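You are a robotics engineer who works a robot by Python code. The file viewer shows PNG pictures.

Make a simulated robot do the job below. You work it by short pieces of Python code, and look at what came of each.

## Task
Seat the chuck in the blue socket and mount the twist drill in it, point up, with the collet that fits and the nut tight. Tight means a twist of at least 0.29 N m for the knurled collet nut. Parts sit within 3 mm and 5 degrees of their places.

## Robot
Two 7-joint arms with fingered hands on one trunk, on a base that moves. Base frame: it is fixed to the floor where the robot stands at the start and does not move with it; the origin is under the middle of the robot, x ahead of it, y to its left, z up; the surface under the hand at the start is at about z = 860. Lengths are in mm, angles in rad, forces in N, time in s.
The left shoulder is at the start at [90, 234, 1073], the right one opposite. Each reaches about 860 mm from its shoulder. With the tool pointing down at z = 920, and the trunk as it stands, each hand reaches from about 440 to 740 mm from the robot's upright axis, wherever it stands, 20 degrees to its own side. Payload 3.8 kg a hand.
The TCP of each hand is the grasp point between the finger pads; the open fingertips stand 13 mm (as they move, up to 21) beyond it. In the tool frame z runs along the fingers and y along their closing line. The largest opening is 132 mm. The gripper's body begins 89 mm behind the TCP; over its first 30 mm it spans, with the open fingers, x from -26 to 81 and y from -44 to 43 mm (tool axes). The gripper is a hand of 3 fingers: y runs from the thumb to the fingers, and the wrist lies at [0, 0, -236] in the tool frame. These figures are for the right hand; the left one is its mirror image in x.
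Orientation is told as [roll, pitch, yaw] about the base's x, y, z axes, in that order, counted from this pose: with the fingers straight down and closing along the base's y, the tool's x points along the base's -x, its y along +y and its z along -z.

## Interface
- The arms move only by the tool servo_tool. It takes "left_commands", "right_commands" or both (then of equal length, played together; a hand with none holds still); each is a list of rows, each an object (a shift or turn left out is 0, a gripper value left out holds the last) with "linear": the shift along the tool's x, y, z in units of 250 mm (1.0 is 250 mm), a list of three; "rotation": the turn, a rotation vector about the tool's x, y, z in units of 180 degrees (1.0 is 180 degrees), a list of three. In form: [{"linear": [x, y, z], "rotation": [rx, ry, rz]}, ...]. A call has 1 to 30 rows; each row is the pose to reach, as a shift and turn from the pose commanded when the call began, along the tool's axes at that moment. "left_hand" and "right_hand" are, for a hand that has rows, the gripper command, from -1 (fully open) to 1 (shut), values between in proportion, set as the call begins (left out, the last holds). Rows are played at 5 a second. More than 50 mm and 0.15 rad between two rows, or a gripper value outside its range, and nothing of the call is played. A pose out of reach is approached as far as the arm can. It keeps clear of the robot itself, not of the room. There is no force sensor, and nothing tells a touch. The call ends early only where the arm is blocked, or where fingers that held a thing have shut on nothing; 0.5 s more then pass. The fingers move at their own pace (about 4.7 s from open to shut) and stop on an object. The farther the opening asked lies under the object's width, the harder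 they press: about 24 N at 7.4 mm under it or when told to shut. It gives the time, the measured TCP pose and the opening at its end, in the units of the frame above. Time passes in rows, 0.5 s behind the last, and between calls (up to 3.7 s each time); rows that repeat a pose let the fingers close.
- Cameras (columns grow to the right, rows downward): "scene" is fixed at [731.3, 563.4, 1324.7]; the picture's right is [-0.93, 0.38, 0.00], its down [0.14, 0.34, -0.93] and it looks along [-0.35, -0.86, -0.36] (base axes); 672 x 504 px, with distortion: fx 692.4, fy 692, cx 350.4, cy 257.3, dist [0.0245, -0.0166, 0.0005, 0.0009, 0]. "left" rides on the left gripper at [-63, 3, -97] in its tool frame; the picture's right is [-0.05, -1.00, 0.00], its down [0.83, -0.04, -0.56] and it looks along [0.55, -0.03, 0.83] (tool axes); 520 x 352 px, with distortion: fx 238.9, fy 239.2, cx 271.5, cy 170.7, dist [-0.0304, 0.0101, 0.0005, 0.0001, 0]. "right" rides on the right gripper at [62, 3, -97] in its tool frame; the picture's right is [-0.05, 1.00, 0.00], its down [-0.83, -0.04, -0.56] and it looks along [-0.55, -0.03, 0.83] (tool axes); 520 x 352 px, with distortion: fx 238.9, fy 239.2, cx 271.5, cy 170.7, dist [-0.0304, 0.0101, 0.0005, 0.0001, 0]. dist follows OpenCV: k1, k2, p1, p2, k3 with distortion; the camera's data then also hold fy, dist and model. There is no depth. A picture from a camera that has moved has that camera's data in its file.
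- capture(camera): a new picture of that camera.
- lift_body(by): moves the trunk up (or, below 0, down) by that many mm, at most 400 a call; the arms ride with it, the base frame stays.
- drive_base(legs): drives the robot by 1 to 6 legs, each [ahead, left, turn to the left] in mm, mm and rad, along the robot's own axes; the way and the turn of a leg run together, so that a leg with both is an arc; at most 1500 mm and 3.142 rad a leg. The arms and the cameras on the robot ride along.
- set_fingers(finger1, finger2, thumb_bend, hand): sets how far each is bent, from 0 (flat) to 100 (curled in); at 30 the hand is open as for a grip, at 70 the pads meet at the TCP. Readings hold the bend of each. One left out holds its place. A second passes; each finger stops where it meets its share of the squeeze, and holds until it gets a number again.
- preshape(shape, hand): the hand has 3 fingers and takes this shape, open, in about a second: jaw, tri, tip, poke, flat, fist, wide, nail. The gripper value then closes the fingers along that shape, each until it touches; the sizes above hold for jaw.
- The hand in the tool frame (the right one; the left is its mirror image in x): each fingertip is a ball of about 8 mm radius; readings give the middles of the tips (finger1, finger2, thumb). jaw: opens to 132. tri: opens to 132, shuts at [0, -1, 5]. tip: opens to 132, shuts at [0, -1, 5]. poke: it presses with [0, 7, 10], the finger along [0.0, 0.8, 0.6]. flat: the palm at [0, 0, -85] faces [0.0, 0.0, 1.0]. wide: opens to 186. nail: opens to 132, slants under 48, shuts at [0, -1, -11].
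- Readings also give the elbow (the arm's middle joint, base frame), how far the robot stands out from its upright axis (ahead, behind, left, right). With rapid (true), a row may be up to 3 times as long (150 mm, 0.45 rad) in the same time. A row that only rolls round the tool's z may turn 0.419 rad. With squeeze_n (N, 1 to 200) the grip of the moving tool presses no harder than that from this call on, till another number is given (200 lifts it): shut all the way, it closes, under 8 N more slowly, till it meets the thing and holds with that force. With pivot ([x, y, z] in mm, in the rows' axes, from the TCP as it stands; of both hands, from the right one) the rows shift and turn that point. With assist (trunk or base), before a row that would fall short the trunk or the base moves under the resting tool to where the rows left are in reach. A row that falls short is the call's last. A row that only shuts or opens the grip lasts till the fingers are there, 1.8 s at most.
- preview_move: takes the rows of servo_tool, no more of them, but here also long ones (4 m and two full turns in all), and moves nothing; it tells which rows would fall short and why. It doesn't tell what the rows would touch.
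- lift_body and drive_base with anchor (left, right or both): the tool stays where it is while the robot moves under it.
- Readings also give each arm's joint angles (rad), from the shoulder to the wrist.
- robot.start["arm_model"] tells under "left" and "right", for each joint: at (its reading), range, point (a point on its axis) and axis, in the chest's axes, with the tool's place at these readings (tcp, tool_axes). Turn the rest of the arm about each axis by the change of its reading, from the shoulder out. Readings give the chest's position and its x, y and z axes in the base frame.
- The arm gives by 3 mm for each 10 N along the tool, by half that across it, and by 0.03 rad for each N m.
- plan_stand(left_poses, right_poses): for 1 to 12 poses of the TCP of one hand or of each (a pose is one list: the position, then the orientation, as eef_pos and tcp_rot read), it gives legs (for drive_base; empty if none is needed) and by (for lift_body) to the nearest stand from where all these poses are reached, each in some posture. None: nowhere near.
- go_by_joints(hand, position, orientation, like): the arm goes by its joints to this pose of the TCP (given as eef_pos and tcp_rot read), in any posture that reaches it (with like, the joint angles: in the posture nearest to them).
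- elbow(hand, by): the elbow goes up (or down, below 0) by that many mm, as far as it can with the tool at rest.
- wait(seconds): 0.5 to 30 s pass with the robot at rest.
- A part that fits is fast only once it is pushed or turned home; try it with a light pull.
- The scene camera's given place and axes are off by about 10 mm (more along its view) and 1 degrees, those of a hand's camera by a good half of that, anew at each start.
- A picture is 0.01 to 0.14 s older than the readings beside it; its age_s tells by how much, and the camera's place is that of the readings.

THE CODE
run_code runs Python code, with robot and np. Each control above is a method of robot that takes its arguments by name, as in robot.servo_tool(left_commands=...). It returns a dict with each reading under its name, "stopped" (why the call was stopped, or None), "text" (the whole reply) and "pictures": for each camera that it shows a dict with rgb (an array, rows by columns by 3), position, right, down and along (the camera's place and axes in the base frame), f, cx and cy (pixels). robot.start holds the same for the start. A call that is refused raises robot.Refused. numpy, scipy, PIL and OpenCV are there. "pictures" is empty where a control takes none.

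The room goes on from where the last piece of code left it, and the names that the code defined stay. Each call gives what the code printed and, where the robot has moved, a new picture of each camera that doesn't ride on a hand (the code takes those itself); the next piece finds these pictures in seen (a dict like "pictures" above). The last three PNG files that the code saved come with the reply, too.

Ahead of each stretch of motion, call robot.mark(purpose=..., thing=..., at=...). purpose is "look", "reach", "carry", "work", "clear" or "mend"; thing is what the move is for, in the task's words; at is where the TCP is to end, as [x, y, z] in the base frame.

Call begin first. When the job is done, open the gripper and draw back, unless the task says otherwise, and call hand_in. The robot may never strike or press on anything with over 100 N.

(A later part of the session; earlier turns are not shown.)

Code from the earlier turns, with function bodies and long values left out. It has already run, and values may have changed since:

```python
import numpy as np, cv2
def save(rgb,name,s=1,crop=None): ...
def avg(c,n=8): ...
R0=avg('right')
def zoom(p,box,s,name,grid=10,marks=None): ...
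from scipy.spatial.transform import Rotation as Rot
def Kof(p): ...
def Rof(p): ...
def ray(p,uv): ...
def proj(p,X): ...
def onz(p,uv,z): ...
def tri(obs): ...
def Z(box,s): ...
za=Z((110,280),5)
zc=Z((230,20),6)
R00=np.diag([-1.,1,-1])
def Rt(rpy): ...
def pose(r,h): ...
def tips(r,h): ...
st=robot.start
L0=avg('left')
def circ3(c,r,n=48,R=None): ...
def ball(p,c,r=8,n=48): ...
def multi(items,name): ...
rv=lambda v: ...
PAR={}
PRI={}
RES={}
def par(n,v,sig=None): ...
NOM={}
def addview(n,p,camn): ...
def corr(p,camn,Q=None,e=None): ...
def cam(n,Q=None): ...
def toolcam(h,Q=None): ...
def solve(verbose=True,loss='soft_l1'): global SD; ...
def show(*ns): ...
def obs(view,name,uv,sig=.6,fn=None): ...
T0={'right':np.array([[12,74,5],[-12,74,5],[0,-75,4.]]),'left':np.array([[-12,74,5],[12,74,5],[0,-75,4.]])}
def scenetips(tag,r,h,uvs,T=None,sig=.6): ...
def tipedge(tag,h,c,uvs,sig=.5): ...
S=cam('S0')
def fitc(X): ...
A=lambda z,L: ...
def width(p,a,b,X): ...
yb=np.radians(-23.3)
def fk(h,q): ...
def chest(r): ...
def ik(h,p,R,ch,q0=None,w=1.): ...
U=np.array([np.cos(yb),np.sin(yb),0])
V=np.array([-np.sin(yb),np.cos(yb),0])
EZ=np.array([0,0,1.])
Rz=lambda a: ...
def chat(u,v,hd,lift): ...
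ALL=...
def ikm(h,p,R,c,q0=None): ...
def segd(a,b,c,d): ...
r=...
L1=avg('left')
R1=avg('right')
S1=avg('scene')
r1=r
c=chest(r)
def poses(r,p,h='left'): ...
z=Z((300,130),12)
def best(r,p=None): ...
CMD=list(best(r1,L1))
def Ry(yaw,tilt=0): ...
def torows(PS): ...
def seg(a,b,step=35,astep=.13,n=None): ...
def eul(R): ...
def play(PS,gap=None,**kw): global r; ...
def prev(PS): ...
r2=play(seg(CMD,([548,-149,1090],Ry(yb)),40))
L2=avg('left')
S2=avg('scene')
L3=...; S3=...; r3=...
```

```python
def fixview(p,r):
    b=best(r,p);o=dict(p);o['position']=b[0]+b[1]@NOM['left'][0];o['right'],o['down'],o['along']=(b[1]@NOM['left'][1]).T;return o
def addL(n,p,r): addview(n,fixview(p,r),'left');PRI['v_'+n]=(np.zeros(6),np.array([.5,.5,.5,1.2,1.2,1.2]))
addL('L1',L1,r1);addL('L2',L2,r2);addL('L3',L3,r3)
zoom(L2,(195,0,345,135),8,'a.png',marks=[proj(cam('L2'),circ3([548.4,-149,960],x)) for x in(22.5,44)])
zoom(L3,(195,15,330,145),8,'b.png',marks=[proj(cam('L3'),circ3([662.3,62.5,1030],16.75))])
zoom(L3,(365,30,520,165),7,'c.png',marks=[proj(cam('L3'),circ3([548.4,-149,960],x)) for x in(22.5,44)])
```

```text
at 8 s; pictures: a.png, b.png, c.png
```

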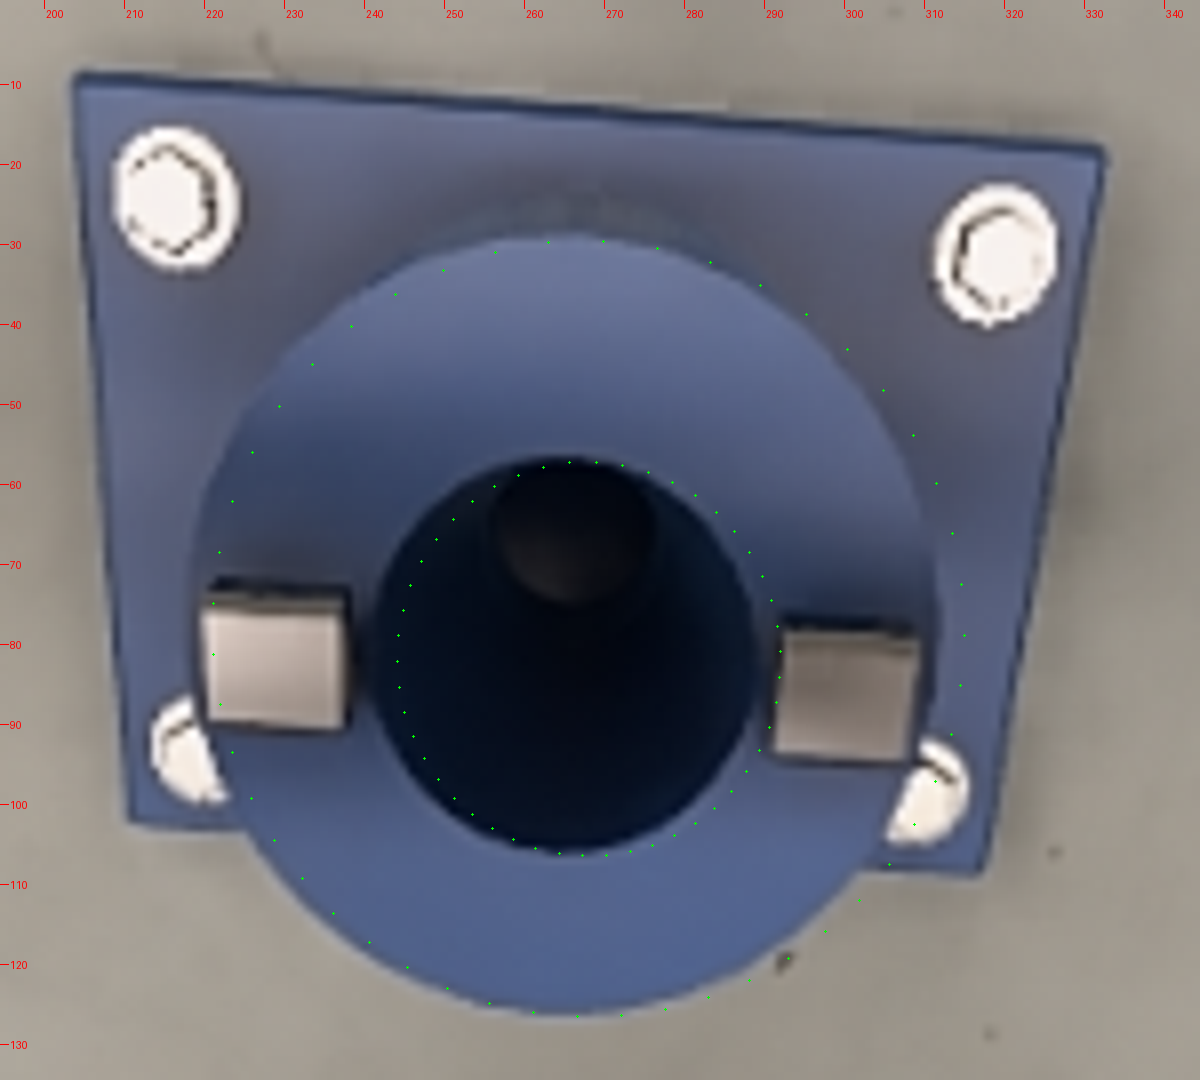

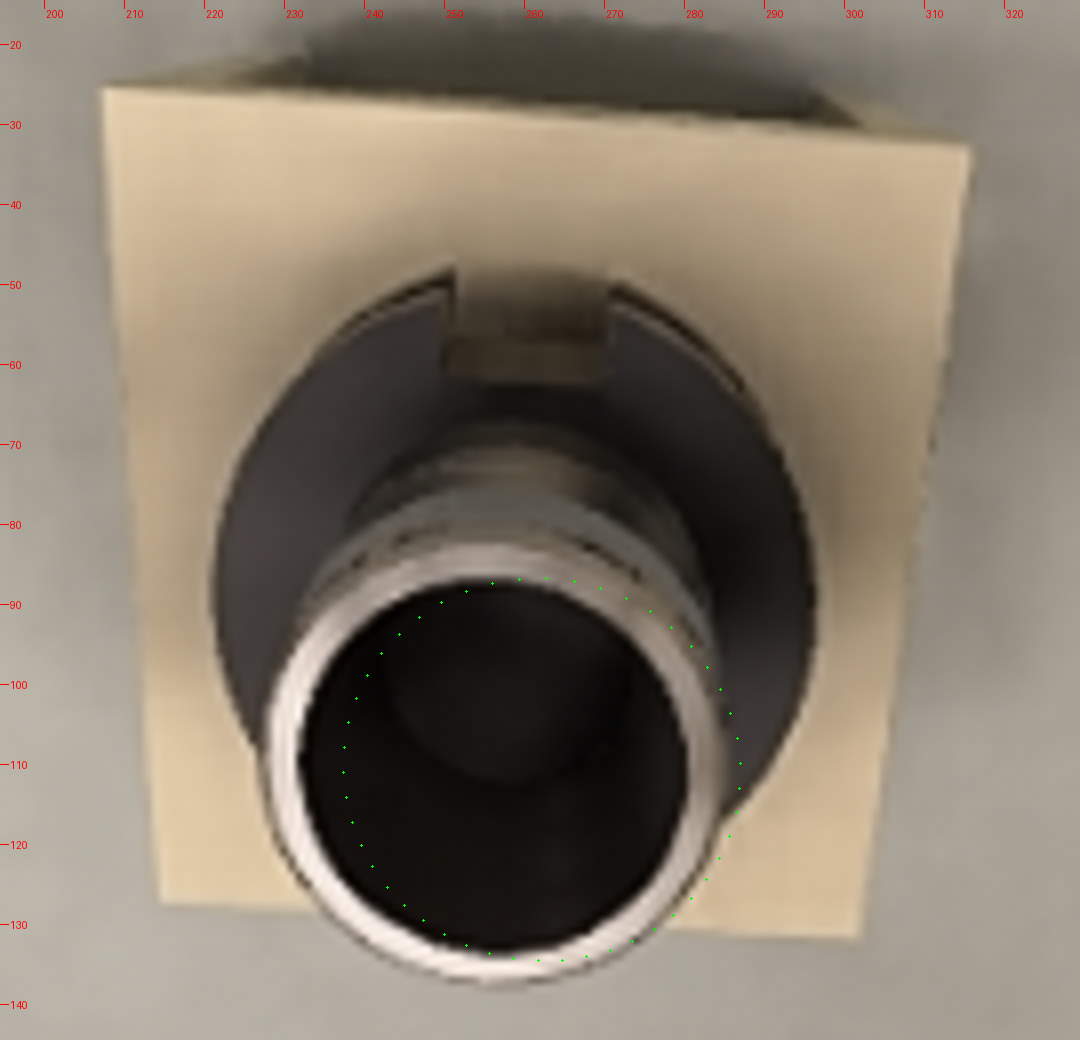

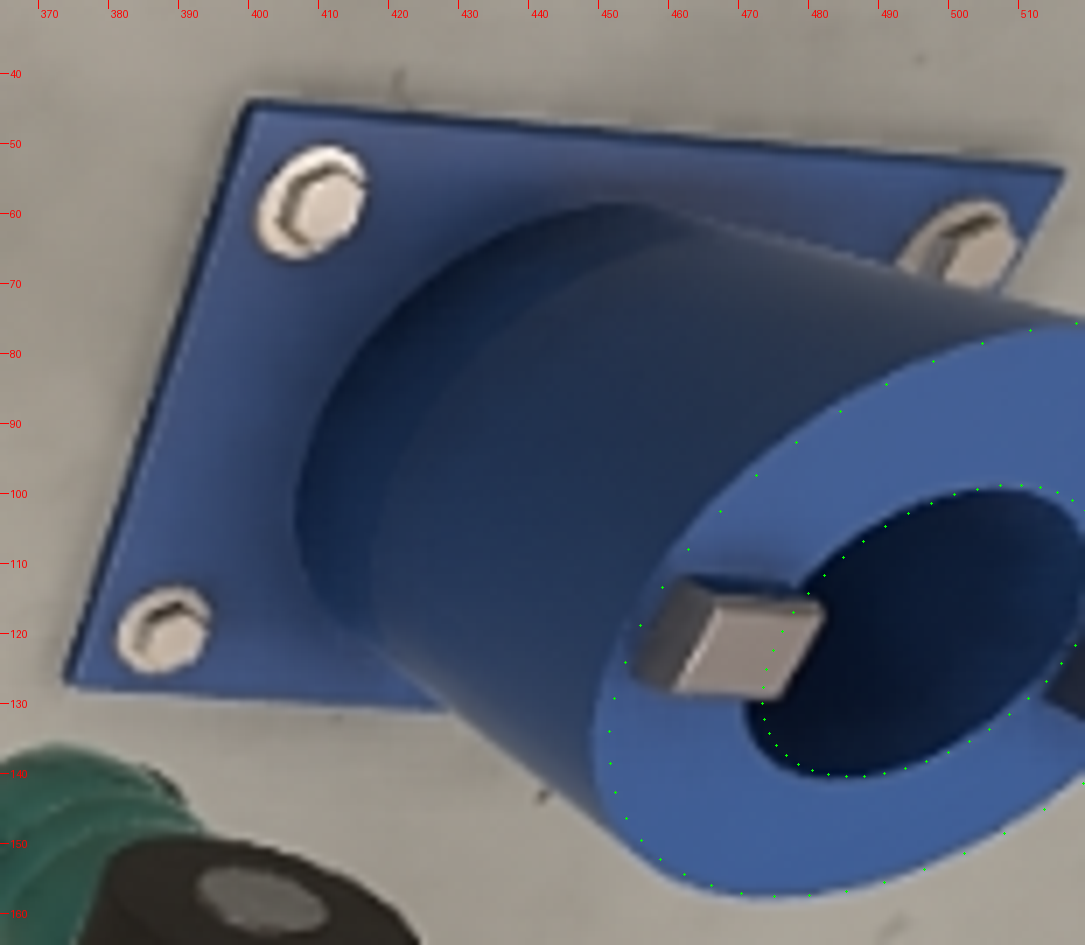

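```python
def circobs(view,tag,uvs,fn,sig=.5):
    uvs=np.array(uvs,float)
    def g(Q):
        p=cam(view,Q);c,rad=fn(Q);X=onz(p,uvs,c[2]);d=X-c;n=np.linalg.norm(d,axis=1)[:,None];e=d/n
        t=np.cross(EZ,e);Y=c+e*rad;a=proj(p,Y);b=proj(p,Y+.1*t)-a;b/=np.linalg.norm(b,axis=1)[:,None]
        w=uvs-a;return (w[:,0]*b[:,1]-w[:,1]*b[:,0])/sig
    RES[view+':'+tag]=g
par('sock',[549,-146,961]);par('sockr',[22.5,44]);par('chk',[663,66,1032]);par('chkr',[16.5,20]);par('zp',866)
z2a=Z((195,0),8);z3b=Z((195,15),8);z3c=Z((365,30),7)
si=lambda Q:(Q['sock'],Q['sockr'][0]);so=lambda Q:(Q['sock'],Q['sockr'][1]);sb=lambda Q:(np.r_[Q['sock'][:2],Q['zp']],Q['sockr'][1])
circobs('S0','so',A(za,[(515,215),(893,185),(770,115),(680,285),(570,268),(840,250),(600,137)]),so)
circobs('S0','si',A(za,[(605,203),(802,187),(720,152),(740,234)]),si)
circobs('S0','sb',A(za,[(700,645),(542,570),(903,555),(600,625),(830,620)]),sb)
circobs('L2','si',A(z2a,[(565,456),(371,660),(757,665),(565,856)]),si)
circobs('L2','so',A(z2a,[(565,233),(185,620),(939,630),(565,1017),(250,838),(858,872)]),so)
circobs('L3','si',A(z3c,[(1000,488),(744,700),(845,778),(860,535)]),si)
circobs('L3','so',A(z3c,[(594,740),(780,898),(760,458),(1000,837)]),so)
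circobs('L3','sb',A(z3c,[(294,510),(400,302),(620,202)]),sb)
ci=lambda Q:(Q['chk'],Q['chkr'][0])
circobs('S0','ci',A(za,[(243,500),(451,470),(370,428),(330,541),(270,532),(420,515)]),ci)
circobs('L3','ci',A(z3b,[(495,577),(299,765),(690,770),(495,953)]),ci)
for k,a,b in[('stA',za(38,1031),z3b(101,87)),('stB',za(613,1028),z3b(160,903)),('stC',za(693,688),z3b(861,939)),('stD',za(196,691),z3b(973,146))]:
    par(k,onz(S,a,961));obs('S0',k,a,.5);obs('L3',k,b,.4)
RES['st']=lambda Q:np.diff([Q['st'+k][2] for k in 'ABCD'])/.15
for k,L in [('pA',[('L2',z2a(74,71)),('L3',z3c(248,99))]),('pB',[('L2',z2a(127,826)),('L3',z3c(68,688)),('S0',za(930,727))]),('pC',[('L2',z2a(984,876)),('S0',za(975,389))]),('pD',[('L2',z2a(1107,146)),('L3',z3c(1066,169))])]:
    par(k,onz(cam(L[0][0]),L[0][1],865)[:2])
    for v,uv in L: obs(v,k,uv,.6,fn=lambda Q,k=k:np.r_[Q[k],Q['zp']-.7])
solve();show('scene','left','zt','zp','sock','sockr','chk','chkr','stA','stB','stC','stD','nut','c1','v_L1','v_L2','v_L3')
S=cam('S0')
b2=best(r2,L2);b3=best(r3,L3)
multi([(S2,(200,190,300,300),6,[ball(S,b2[0]+b2[1]@t) for t in T0['left']]),(S3,(115,260,215,375),6,[ball(S,b3[0]+b3[1]@t) for t in r3['left_fingertips']])],'a.png')
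zoom(L2,(380,0,520,160),7,'b.png',marks=[proj(cam('L2'),[PAR[k] for k in PAR if k[:4]=='spot' or k in('c2','c3')])])
```

```text
cost 20.965670663632917
{'S0:nut': 0.0, 'R0:nut': 0.1, 'S0:blkA': 0.1, 'R0:blkA': 0.4, 'S0:blkB': 0.7, 'R0:blkB': 0.6, 'S0:blkC': 0.4, 'R0:blkC': 0.5, 'S0:blkD': 0.1, 'R0:blkD': 0.1, 'S0:c1': 0.2, 'R0:c1': 0.2, 'S0:c2': 0.3, 'R0:c2': 0.2, 'S0:c3': 0.2, 'R0:c3': 0.3, 'S0:plate': 0.2, 'R0:plate': 0.3, 'S0:spot1': 0.3, 'R0:spot1': 0.3, 'S0:spot2': 0.1, 'R0:spot2': 0.3, 'spots': 0.1, 'blk': 0.0, 'tips_l0': 0.4, 'tips_r0': 0.6, 'te_rt': 0.2, 'te_r1': 0.6, 'te_r2': 0.4, 'te_l1': 0.7, 'te_l2': 0.4, 'te_lt': 0.5, 'L1:nut': 0.1, 'L1:spot1': 0.1, 'L1:spot2': 0.1, 'L1:spot4': 0.2, 'R0:spot4': 0.3, 'L1:spot5': 0.3, 'R0:spot5': 0.4, 'L1:spot6': 0.2, 'R0:spot6': 0.1, 'R1:nut': 0.1, 'R1:spot1': 0.1, 'R1:spot2': 0.1, 'R1:spot4': 0.3, 'R1:spot5': 0.4, 'R1:spot6': 0.3, 'R1:blkA': 0.4, 'R1:blkB': 0.2, 'R1:c1': 0.2, 'R1:c2': 0.1, 'tips_l1': 0.5, 'S0:so': 0.6, 'S0:si': 0.3, 'S0:sb': 0.6, 'L2:si': 0.3, 'L2:so': 0.4, 'L3:si': 0.4, 'L3:so': 0.8, 'L3:sb': 0.2, 'S0:ci': 0.6, 'L3:ci': 0.2, 'S0:stA': 0.3, 'L3:stA': 0.2, 'S0:stB': 0.1, 'L3:stB': 0.1, 'S0:stC': 0.3, 'L3:stC': 0.2, 'S0:stD': 0.1, 'L3:stD': 0.0, 'st': 0.1, 'L2:pA': 0.8, 'L3:pA': 0.9, 'L2:pB': 0.3, 'L3:pB': 0.2, 'S0:pB': 0.4, 'L2:pC': 0.3, 'S0:pC': 0.4, 'L2:pD': 0.3, 'L3:pD': 0.3}
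scene [  3.47  -3.83   0.75 -10.51  18.89  11.77] +- [1.64 1.89 1.9  2.05 1.88 2.43]
left [ 0.47  7.91 -2.83 -3.23  2.63 -4.82] +- [0.59 0.63 0.7  3.17 2.93 1.99]
zt [860.37] +- [1.04]
zp [866.69] +- [0.98]
sock [ 550.05 -146.19  960.95] +- [0.55 0.67 0.79]
sockr [22.57 43.9 ] +- [0.17 0.18]
chk [ 664.45   65.57 1031.15] +- [0.62 0.6  0.97]
chkr [16.39 26.81] +- [0.15 0.  ]
stA [723.01  88.94 960.41] +- [0.74 0.69 1.04]
stB [640.74 124.72 960.43] +- [0.73 0.72 1.03]
stC [605.14  42.36 960.45] +- [0.7  0.64 1.03]
stD [687.34   6.83 960.46] +- [0.65 0.64 1.04]
nut [ 340.35 -489.91  886.31] +- [0.88 0.87 1.08]
c1 [ 497.28 -443.52  905.99] +- [1.05 1.21 1.22]
v_L1 [-0.01 -0.03  0.06 -0.08  0.08  0.2 ] +- [0.45 0.47 0.48 1.15 1.12 1.17]
v_L2 [-0.12  0.17 -0.08  0.48  0.15  0.05] +- [0.39 0.49 0.47 1.19 1.1  1.18]
v_L3 [ 0.04 -0.21  0.08 -0.38 -0.2   0.16] +- [0.45 0.46 0.46 1.12 1.11 1.12]
at 8 s; pictures: a.png, b.png
```

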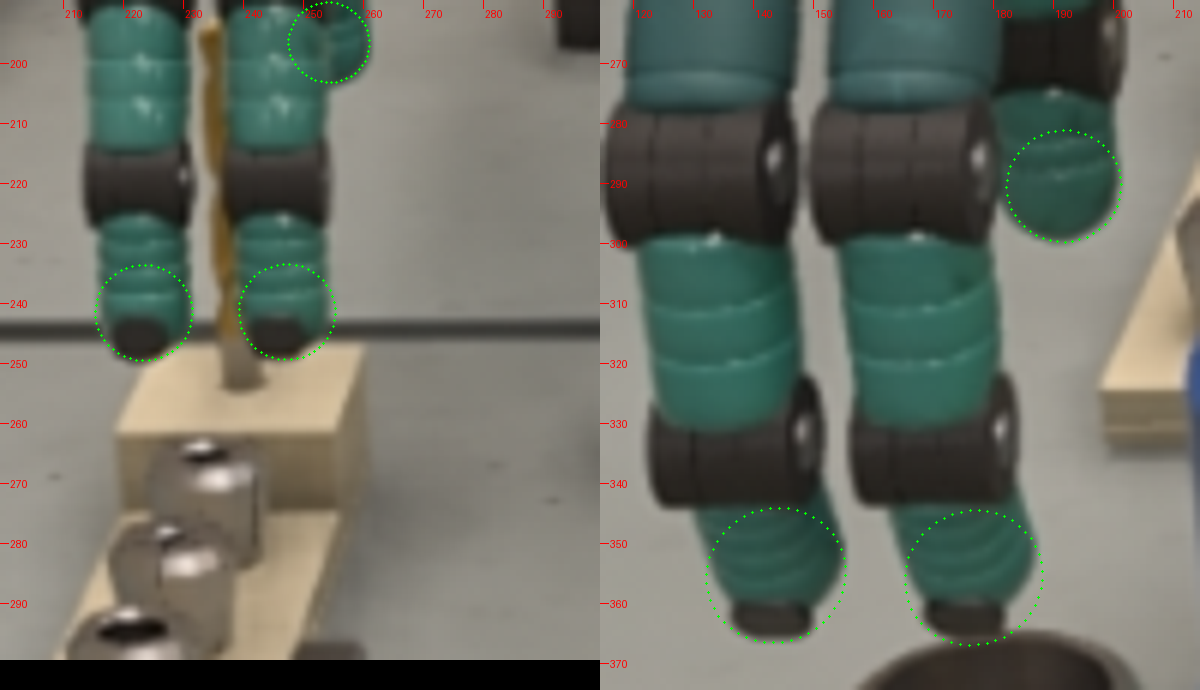

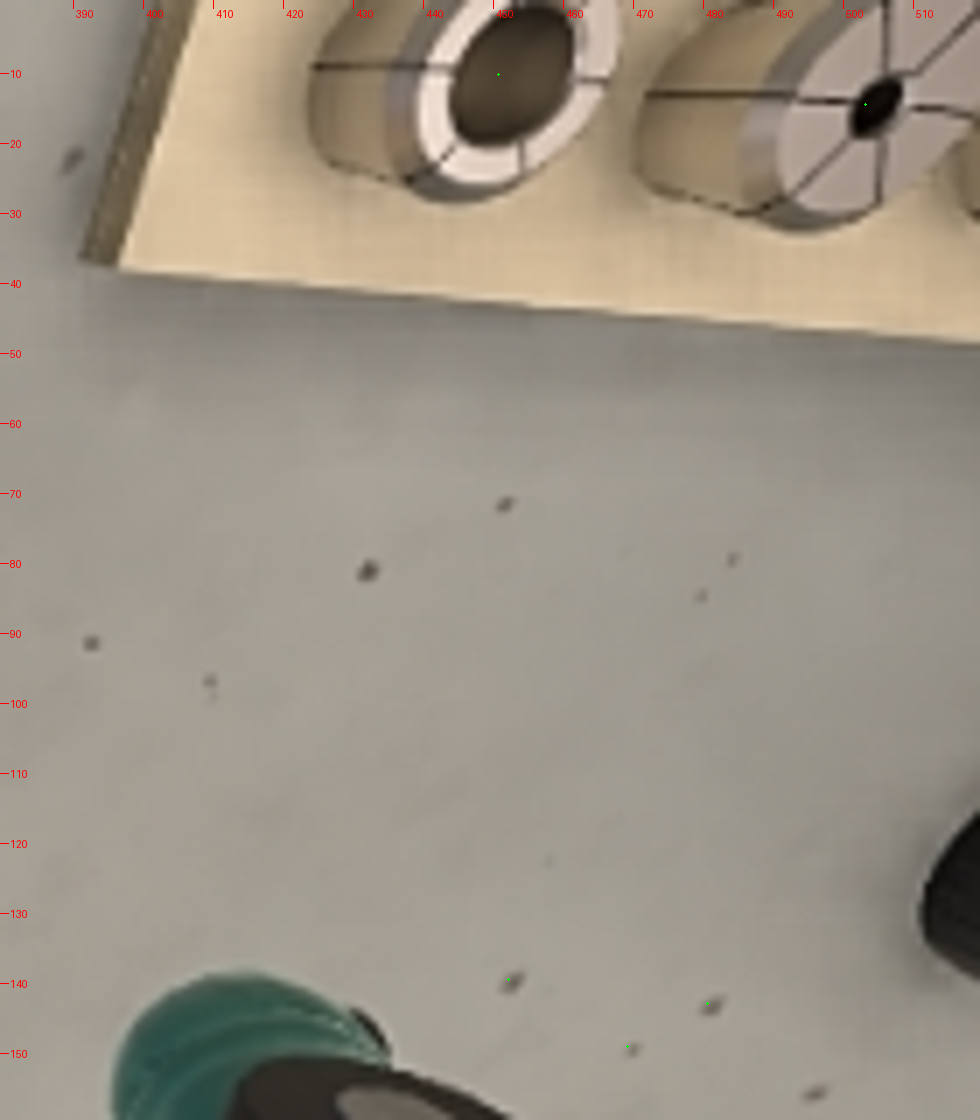

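```python
z=Z((380,0),7)
for k,a in[('c3',(512,73)),('c2',(877,108)),('spot2',(512,982)),('spot1',(712,1006)),('spot6',(632,1049))]: obs('L2',k,z(*a),.4)
for k,a,b in[('spot7',z(368,571),zc(830,623)),('spot8',z(505,504),zc(740,642)),('spot9',z(91,643),zc(1018,627))]:
    par(k,onz(cam('L2'),a,861));obs('L2',k,a,.3);obs('R0',k,b,.4)
def scenetips(tag,b,T,uvs,sig=.6):
    q,R=b;T=np.array(T);par('e_'+tag,np.zeros(3),.6)
    I=[i for i,u in enumerate(uvs) if u is not None];Uv=np.array([uvs[i] for i in I])
    RES['tips_'+tag]=lambda Q:(proj(cam('S0',Q),q+Q['e_'+tag]+T[I]@R.T)-Uv)/sig
z=Z((200,190),6);scenetips('l2',b2,T0['left'],[z(142,314),z(285,314),z(330,44)])
z=Z((15,260),6);scenetips('l3',b3,r3['left_fingertips'],[None,None,z(1060,184)])
solve(False);show('left','sock','chk','nut','c1','zt');S=cam('S0')
ang=lambda d:np.degrees(np.arctan2(d[1],d[0]))
k1=tri([(cam('L2'),z2a(275,668)),(cam('L3'),z3c(748,650)),(S,za(685,222))]);print(k1)
kz=k1[0][2];k2=onz(cam('L2'),z2a(846,704),kz);print(k2,ang(k1[0]-k2),'key w',np.linalg.norm(np.diff(onz(cam('L2'),A(z2a,[(277,595),(272,728)]),kz-1),axis=0)))
for a,b in[(z3b(441,300),za(179,753)),(z3b(609,317),za(207,693))]: print(tri([(cam('L3'),a),(S,b)]))
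sl=onz(cam('L3'),A(z3b,[(441,300),(609,317)]),981);print(np.linalg.norm(sl[0]-sl[1]),ang(sl[0]-sl[1]),ang(sl.mean(0)-PAR['chk']))
OFF=np.array([-1,-.5,-2.5]);ROFF=np.array([-4,4,0.4])*1e-3
def aim(p,R): return (np.array(p,float)-OFF,rv(-ROFF)@R)
g=np.r_[PAR['chk'][:2],1013]-1.0*V
robot.mark(purpose='reach',thing='chuck',at=list(g))
a=aim(g+[0,0,35],Ry(yb));b=aim(g,Ry(yb))
play(seg(CMD,a,25)+seg(a,b,18),gap=66)
r4=play([b,b],gap=0);L4=avg('left');S4=avg('scene');print(r['left_fingertips'],r['left_bend'])
save(L4['rgb'],'a.png',2)
```

```text
left [ 0.46  7.8  -2.65 -4.16  2.94 -5.52] +- [0.51 0.58 0.63 2.94 2.33 1.68]
sock [ 550.   -145.85  961.18] +- [0.46 0.53 0.58]
chk [ 664.15   65.64 1031.1 ] +- [0.48 0.56 0.67]
nut [ 340.12 -490.14  886.56] +- [0.8  0.79 1.03]
c1 [ 496.91 -443.98  906.07] +- [0.95 1.02 1.16]
zt [860.66] +- [0.92]
(array([ 562.76, -116.42,  970.39]), [array([0.21, 0.23]), array([-0.11,  0.44]), array([-0.54,  0.21])])
[ 537.24 -175.39  970.39] 66.59406873309655 key w 14.666742001397504
(array([694.79,  61.22, 985.55]), [array([0.01, 0.02]), array([-0.02,  0.01])])
(array([688.07,  46.69, 985.99]), [array([-0.04, -0.12]), array([ 0.11, -0.04])])
16.42623986517262 64.626367869883 -22.943529558539957
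t 9.7 stopped None | cmd [ 664.76   65.22 1015.5 ] | meas-cmd [ 0.74 -1.17 -0.64] rot mrad [1.09 2.95 1.61] | gap 57.9 | q [1.567, 1.18, -1.122, 1.096, -1.538, 1.7, -1.508]
t 12.2 stopped None | cmd [ 664.76   65.22 1015.5 ] | meas-cmd [ 0.99 -1.13 -1.39] rot mrad [0.88 2.81 0.85] | gap 31.6 | q [1.566, 1.182, -1.122, 1.1, -1.538, 1.698, -1.508]
[[-12.3, 22.6, 5.0], [12.1, 24.9, 5.2], [-0.1, -23.3, 3.0]] [61.0, 60.0, 61.0]
at 12 s; pictures: scene, a.png
```

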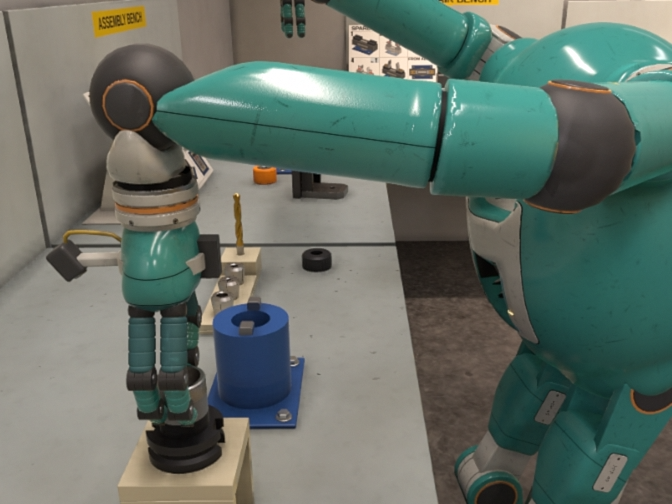

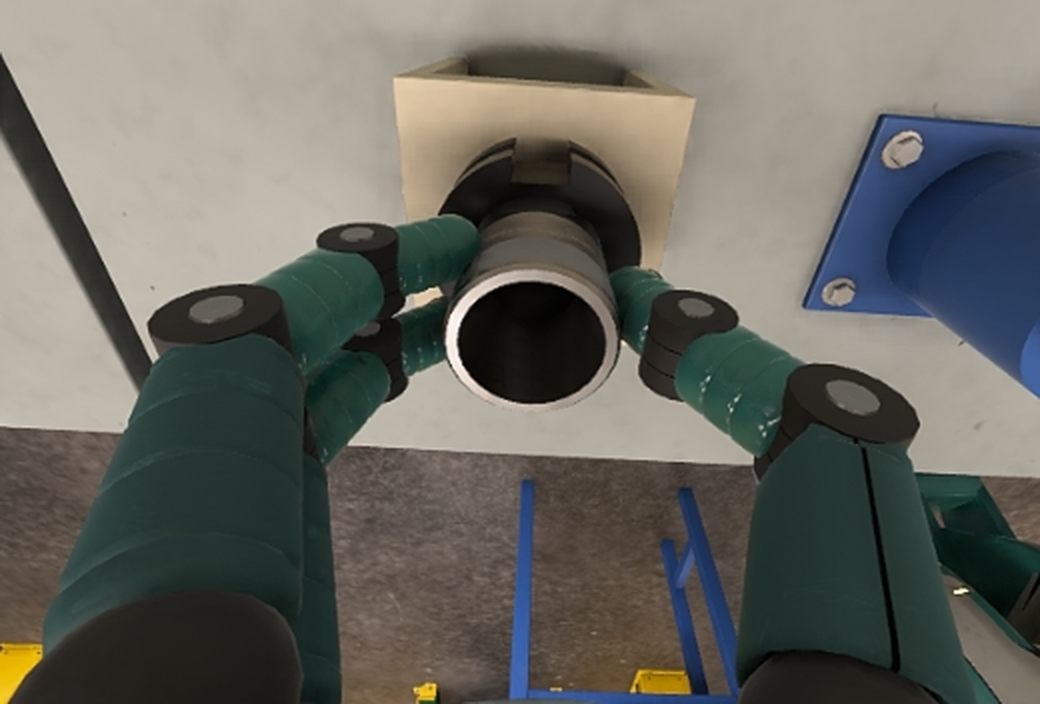

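```python
p0=CMD[0].copy();Rg=CMD[1]
robot.mark(purpose='carry',thing='chuck',at=list(p0+[0,0,115]))
r5=play([(p0+[-.5,.3,d],Rg) for d in (4,12,25,42,62,82,100,115)]);L5=avg('left');S5=avg('scene');print(r['left_fingertips'])
save(L5['rgb'],'a.png',2);zoom(S5,(90,190,260,460),4,'b.png')
```

```text
t 14.8 stopped None | cmd [ 664.26   65.52 1130.5 ] | meas-cmd [-0.04 -0.26  0.09] rot mrad [0.51 4.22 1.61] | gap 31.5 | q [1.801, 1.138, -1.114, 0.906, -1.557, 1.922, -1.592]
[[-12.3, 22.6, 5.0], [12.1, 24.9, 5.2], [-0.1, -23.3, 3.0]]
at 15 s; pictures: scene, a.png, b.png
```

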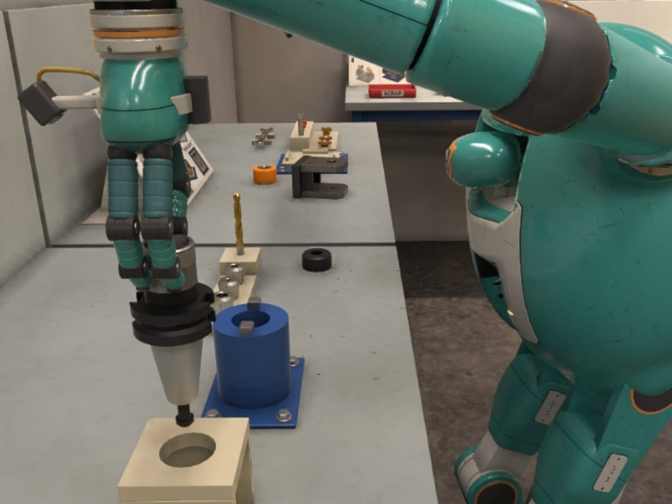

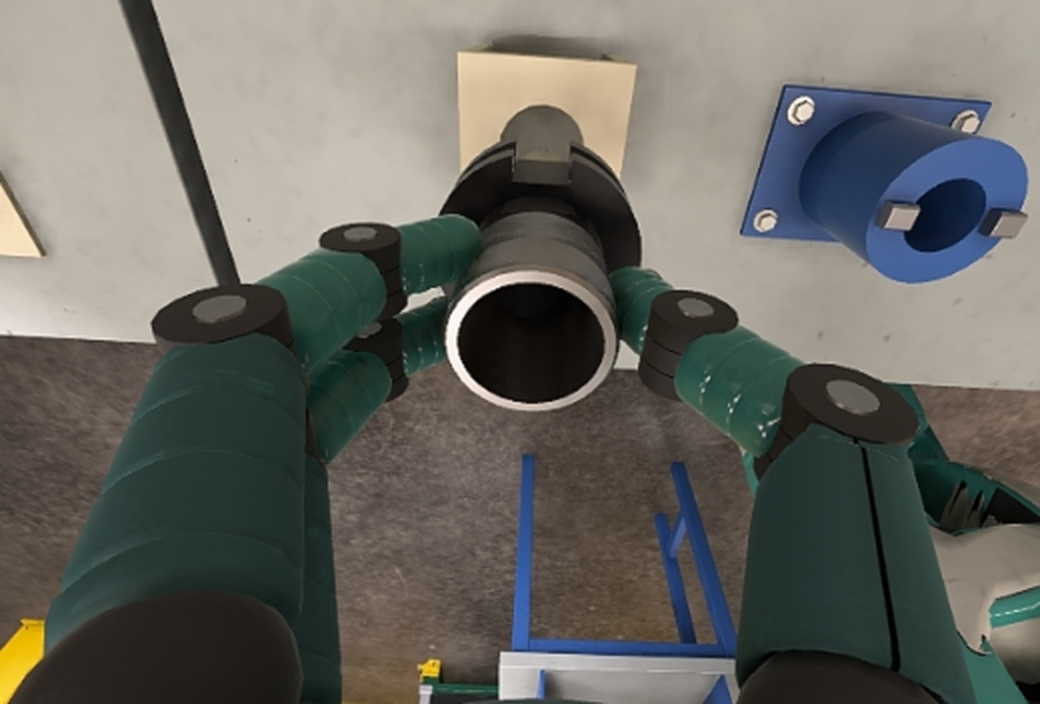

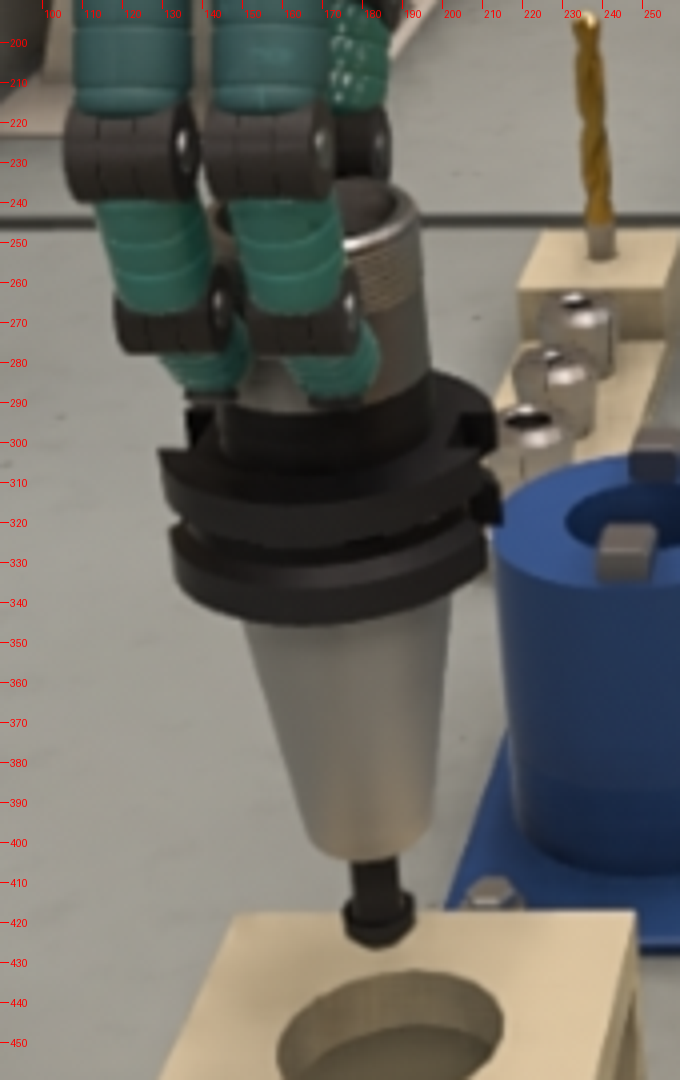

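```python
from scipy.ndimage import map_coordinates,gaussian_filter
def edges(p,img,c,rad,sign,w=3.,R=None,a0=0,a1=360,n=60,thr=6,ch=None):
    # subpixel edge near a projected circle; sign +1: brighter outward
    G=img.astype(float);G=G.mean(2) if ch is None else G@np.array(ch,float)
    t=np.radians(np.linspace(a0,a1,n,endpoint=False));e=np.c_[np.cos(t),np.sin(t),0*t];tt=np.c_[-np.sin(t),np.cos(t),0*t]
    if R is not None:e=e@R.T;tt=tt@R.T
    a=proj(p,c+rad*e);b=proj(p,c+rad*e+.1*tt)-a;o=proj(p,c+(rad+.1)*e)-a
    N=np.c_[b[:,1],-b[:,0]];N/=np.linalg.norm(N,axis=1)[:,None];N*=np.sign((N*o).sum(1))[:,None]
    s=np.arange(-w,w+.01,.1);out=[]
    for ai,ni in zip(a,N):
        f=lambda s:map_coordinates(G,[ai[1]+s*ni[1],ai[0]+s*ni[0]],order=1,mode='nearest')
        d=gaussian_filter(sign*(f(s+.6)-f(s-.6)),3);k=d.argmax()
        if d[k]>thr and 0<k<len(s)-1: out.append(ai+s[k]*ni)
    return np.array(out)
def rfit(X):
    X=np.array(X)
    for i in range(4):
        c,D,sd=fitc(X);e=np.abs(np.linalg.norm(X[:,:2]-c,axis=1)-D/2);X=X[e<max(2*sd,.1)]
    return (*fitc(X),len(X))
TC=toolcam('left');b4=best(r4,L4);b5=best(r5,L5)
ct=(PAR['chk']-b4[0])@b4[1];print('expected in tool',ct)
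for L in(L4,L5):
    E=edges(TC,L['rgb'],ct,16.4,1,5);print(rfit(onz(TC,E,ct[2])))
z=Z((90,190),4);d=ray(S,z(379,930));t=(V@(PAR['chk']-S['position']))/(V@d);X=S['position']+t*d;print('stud',X,(X-b5[0])@b5[1])
ct[:2]=rfit(onz(TC,E,ct[2]))[0]
OFF=np.array([0,-.5,0.]);ROFF=np.array([0,4,0])*1e-3
Rs=Ry(np.radians(66.6));tgt=np.r_[PAR['sock'][:2],1133]-Rs@np.r_[ct[:2],0]
robot.mark(purpose='carry',thing='chuck',at=list(tgt))
if X[2]>980:
    r6=play(seg(CMD,aim(tgt,Rs),30,.13));L6=avg('left');S6=avg('scene');print(r['left_fingertips'])
    ax=proj(S,[np.r_[PAR['sock'][:2],z] for z in range(961,1150,5)])
    zoom(L6,(160,0,380,220),5,'a.png');zoom(S6,(180,150,320,350),5,'b.png',marks=[ax])
```

```text
expected in tool [  2.09   0.87 -16.99]
(array([1.97, 1.61]), np.float64(32.7), np.float64(0.05), 51)
(array([1.99, 1.77]), np.float64(32.3), np.float64(0.09), 56)
stud [663.94  65.73 987.49] [  0.16  -0.26 143.1 ]
t 18.0 stopped None | cmd [ 552.41 -144.22 1133.  ] | meas-cmd [-0.77 -0.63 -0.59] rot mrad [2.78 0.94 2.5 ] | gap 31.5 | q [1.944, 1.03, -1.239, 1.484, -1.274, 1.801, 0.717]
[[-12.3, 22.6, 5.0], [12.1, 24.9, 5.2], [-0.1, -23.3, 3.0]]
at 18 s; pictures: scene, a.png, b.png
```

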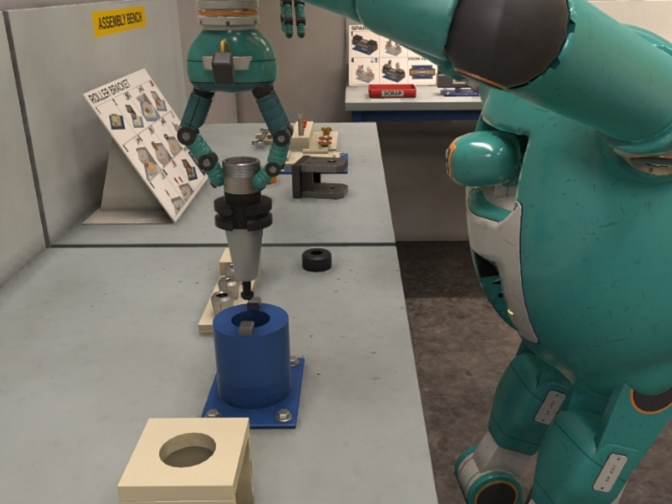

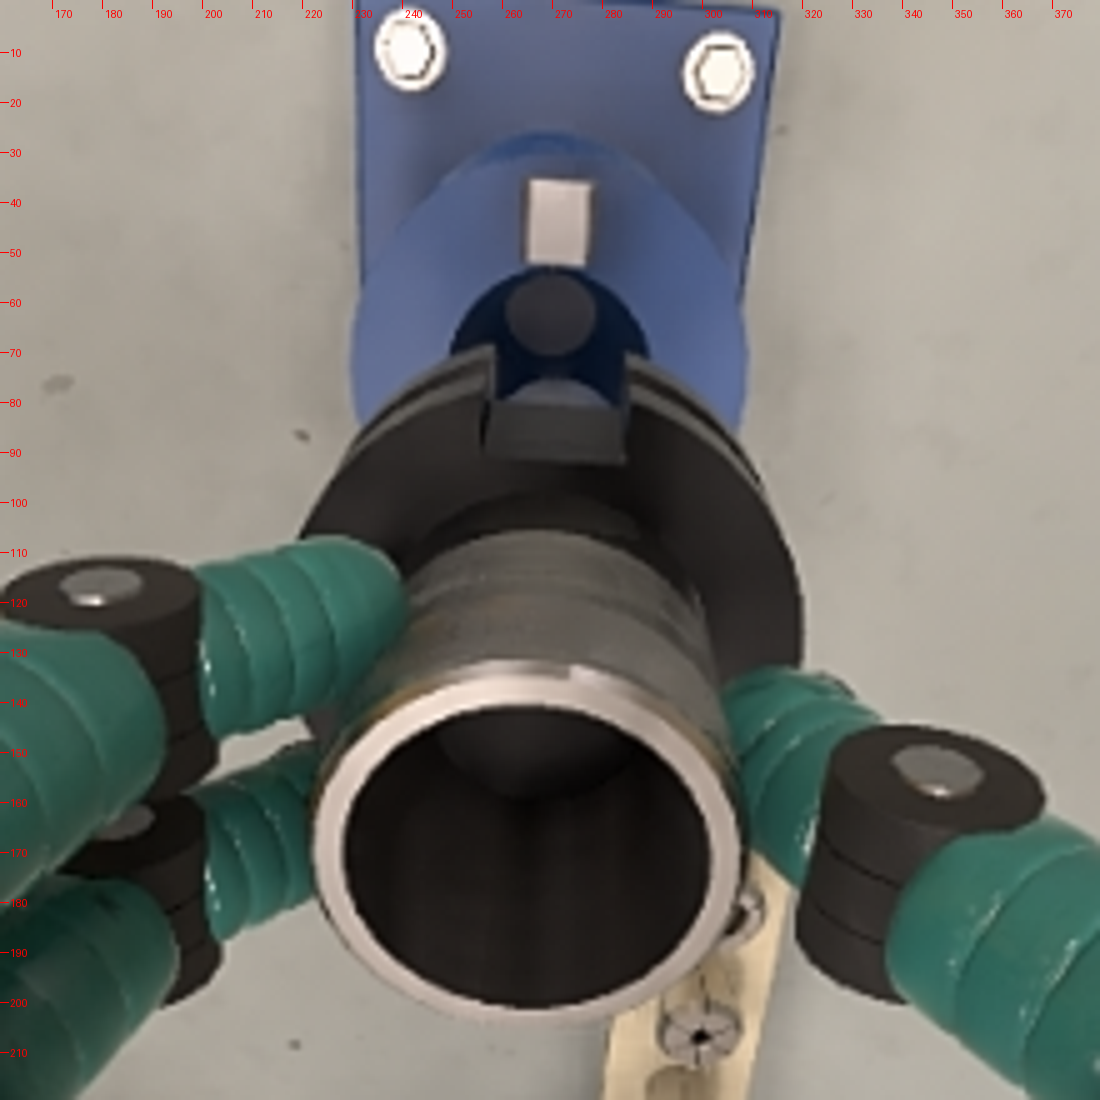

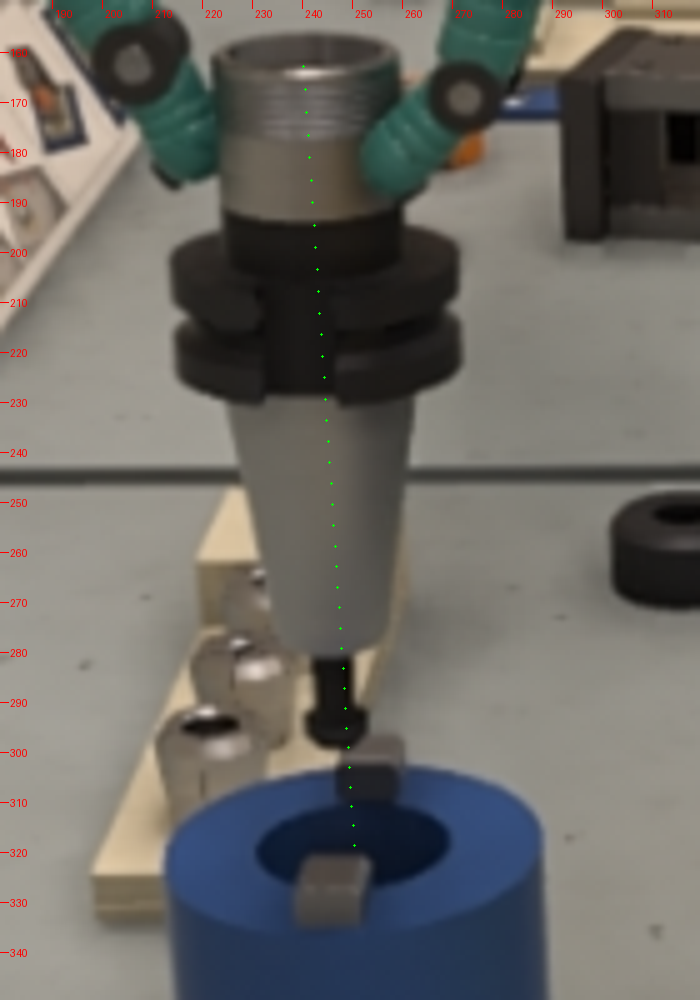

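```python
b6=best(r6,L6);addL('L6',L6,r6)
def onv(p,uv,X0):
    d=ray(p,uv);n=X0-p['position'];n[2]=0;return p['position']+d*(n@(X0-p['position']))/(n@d)
z=Z((180,150),5);SK=PAR['sock'].copy()
Xs=[onv(S,z(*a),SK) for a in[(307,55),(319,350),(336,722)]]
for X in Xs: print((X-SK)@U,X[2])
tl=((Xs[2]-Xs[0])@U)/(Xs[0][2]-Xs[2][2]);print('tilt',tl)
E=edges(TC,L6['rgb'],ct,16.4,1,5);print(rfit(onz(TC,E,ct[2])))
dR=rv(V*tl*.9);print((dR@(Xs[2]-Xs[0]))@U)
Rn=dR@CMD[1];pn=CMD[0]+0.3*U+0.6*V
robot.mark(purpose='carry',thing='chuck',at=[pn[0],pn[1],1015])
PS=seg(CMD,(np.r_[pn[:2],1110],Rn),25)+[(np.r_[pn[:2],zz],Rn) for zz in(1088,1068,1052,1040,1031)]
r7=play(PS);L7=avg('left');S7=avg('scene')
zoom(L7,(200,30,340,150),8,'a.png');zoom(S7,(200,235,300,345),8,'b.png',marks=[ax])
```

```text
-0.8020638726795666 1148.5100640730757
0.7225730957691716 1082.5309979908275
2.337812639749145 992.743004953626
tilt 0.02015751295670867
(array([1.93, 1.81]), np.float64(32.4), np.float64(0.04), 45)
0.3136259703441209
t 19.5 stopped None | cmd [ 552.92 -143.79 1031.  ] | meas-cmd [-0.31 -0.66 -1.71] rot mrad [ 2.   -0.42  1.18] | gap 31.2 | q [1.77, 1.031, -1.285, 1.6, -1.377, 1.634, 0.752]
at 20 s; pictures: scene, a.png, b.png
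```

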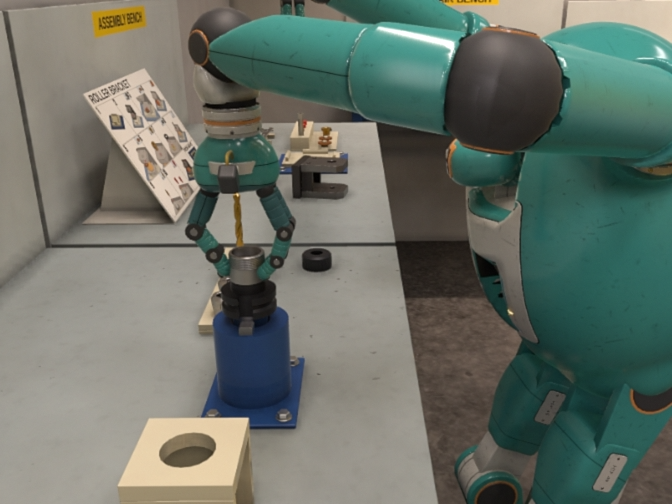

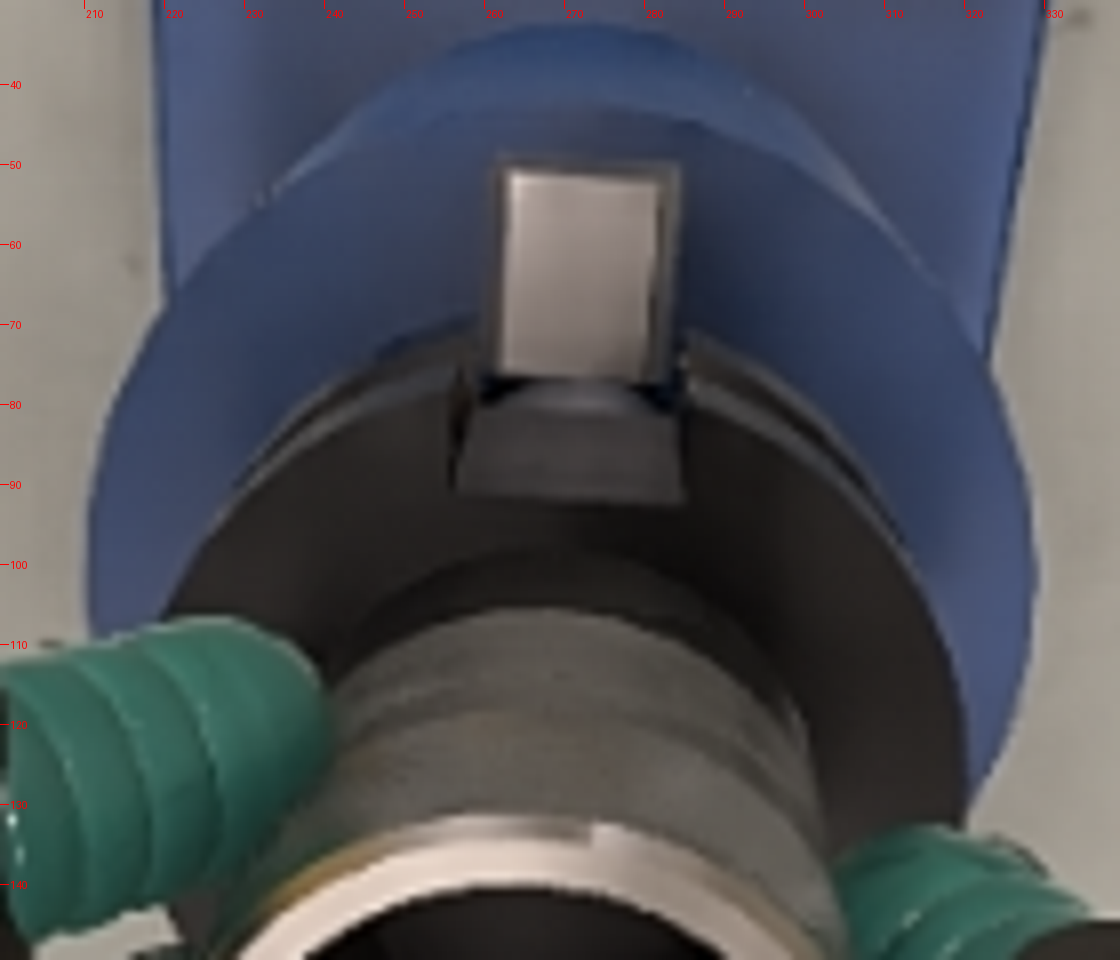

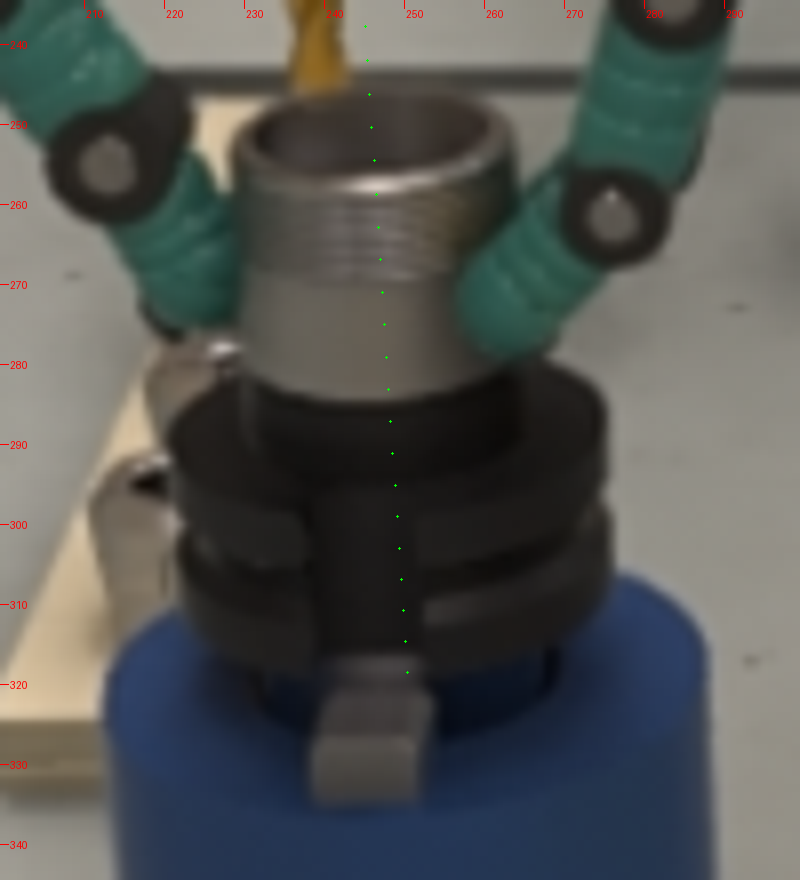

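```python
pn=CMD[0]-0.2*U
r8=play([(np.r_[pn[:2],zz],Rn) for zz in(1026,1021,1017,1014,1012.5)]);L8=avg('left');S8=avg('scene')
print(r['left_fingertips'])
E=edges(TC,L8['rgb'],ct,16.4,1,6);print(rfit(onz(TC,E,ct[2])))
zoom(L8,(200,30,340,210),6,'a.png');zoom(S8,(200,235,300,345),8,'b.png',marks=[ax,proj(S,circ3(np.r_[SK[:2],1033],16.3))])
```

```text
t 20.8 stopped None | cmd [ 552.74 -143.71 1012.5 ] | meas-cmd [ 0.44 -0.65  1.84] rot mrad [ 1.67 -0.45  1.92] | gap 31.3 | q [1.744, 1.028, -1.293, 1.613, -1.396, 1.607, 0.757]
[[-12.3, 22.6, 5.0], [12.1, 24.9, 5.2], [-0.1, -23.3, 3.0]]
(array([2.1 , 1.67]), np.float64(32.7), np.float64(0.05), 48)
at 21 s; pictures: scene, a.png, b.png
```

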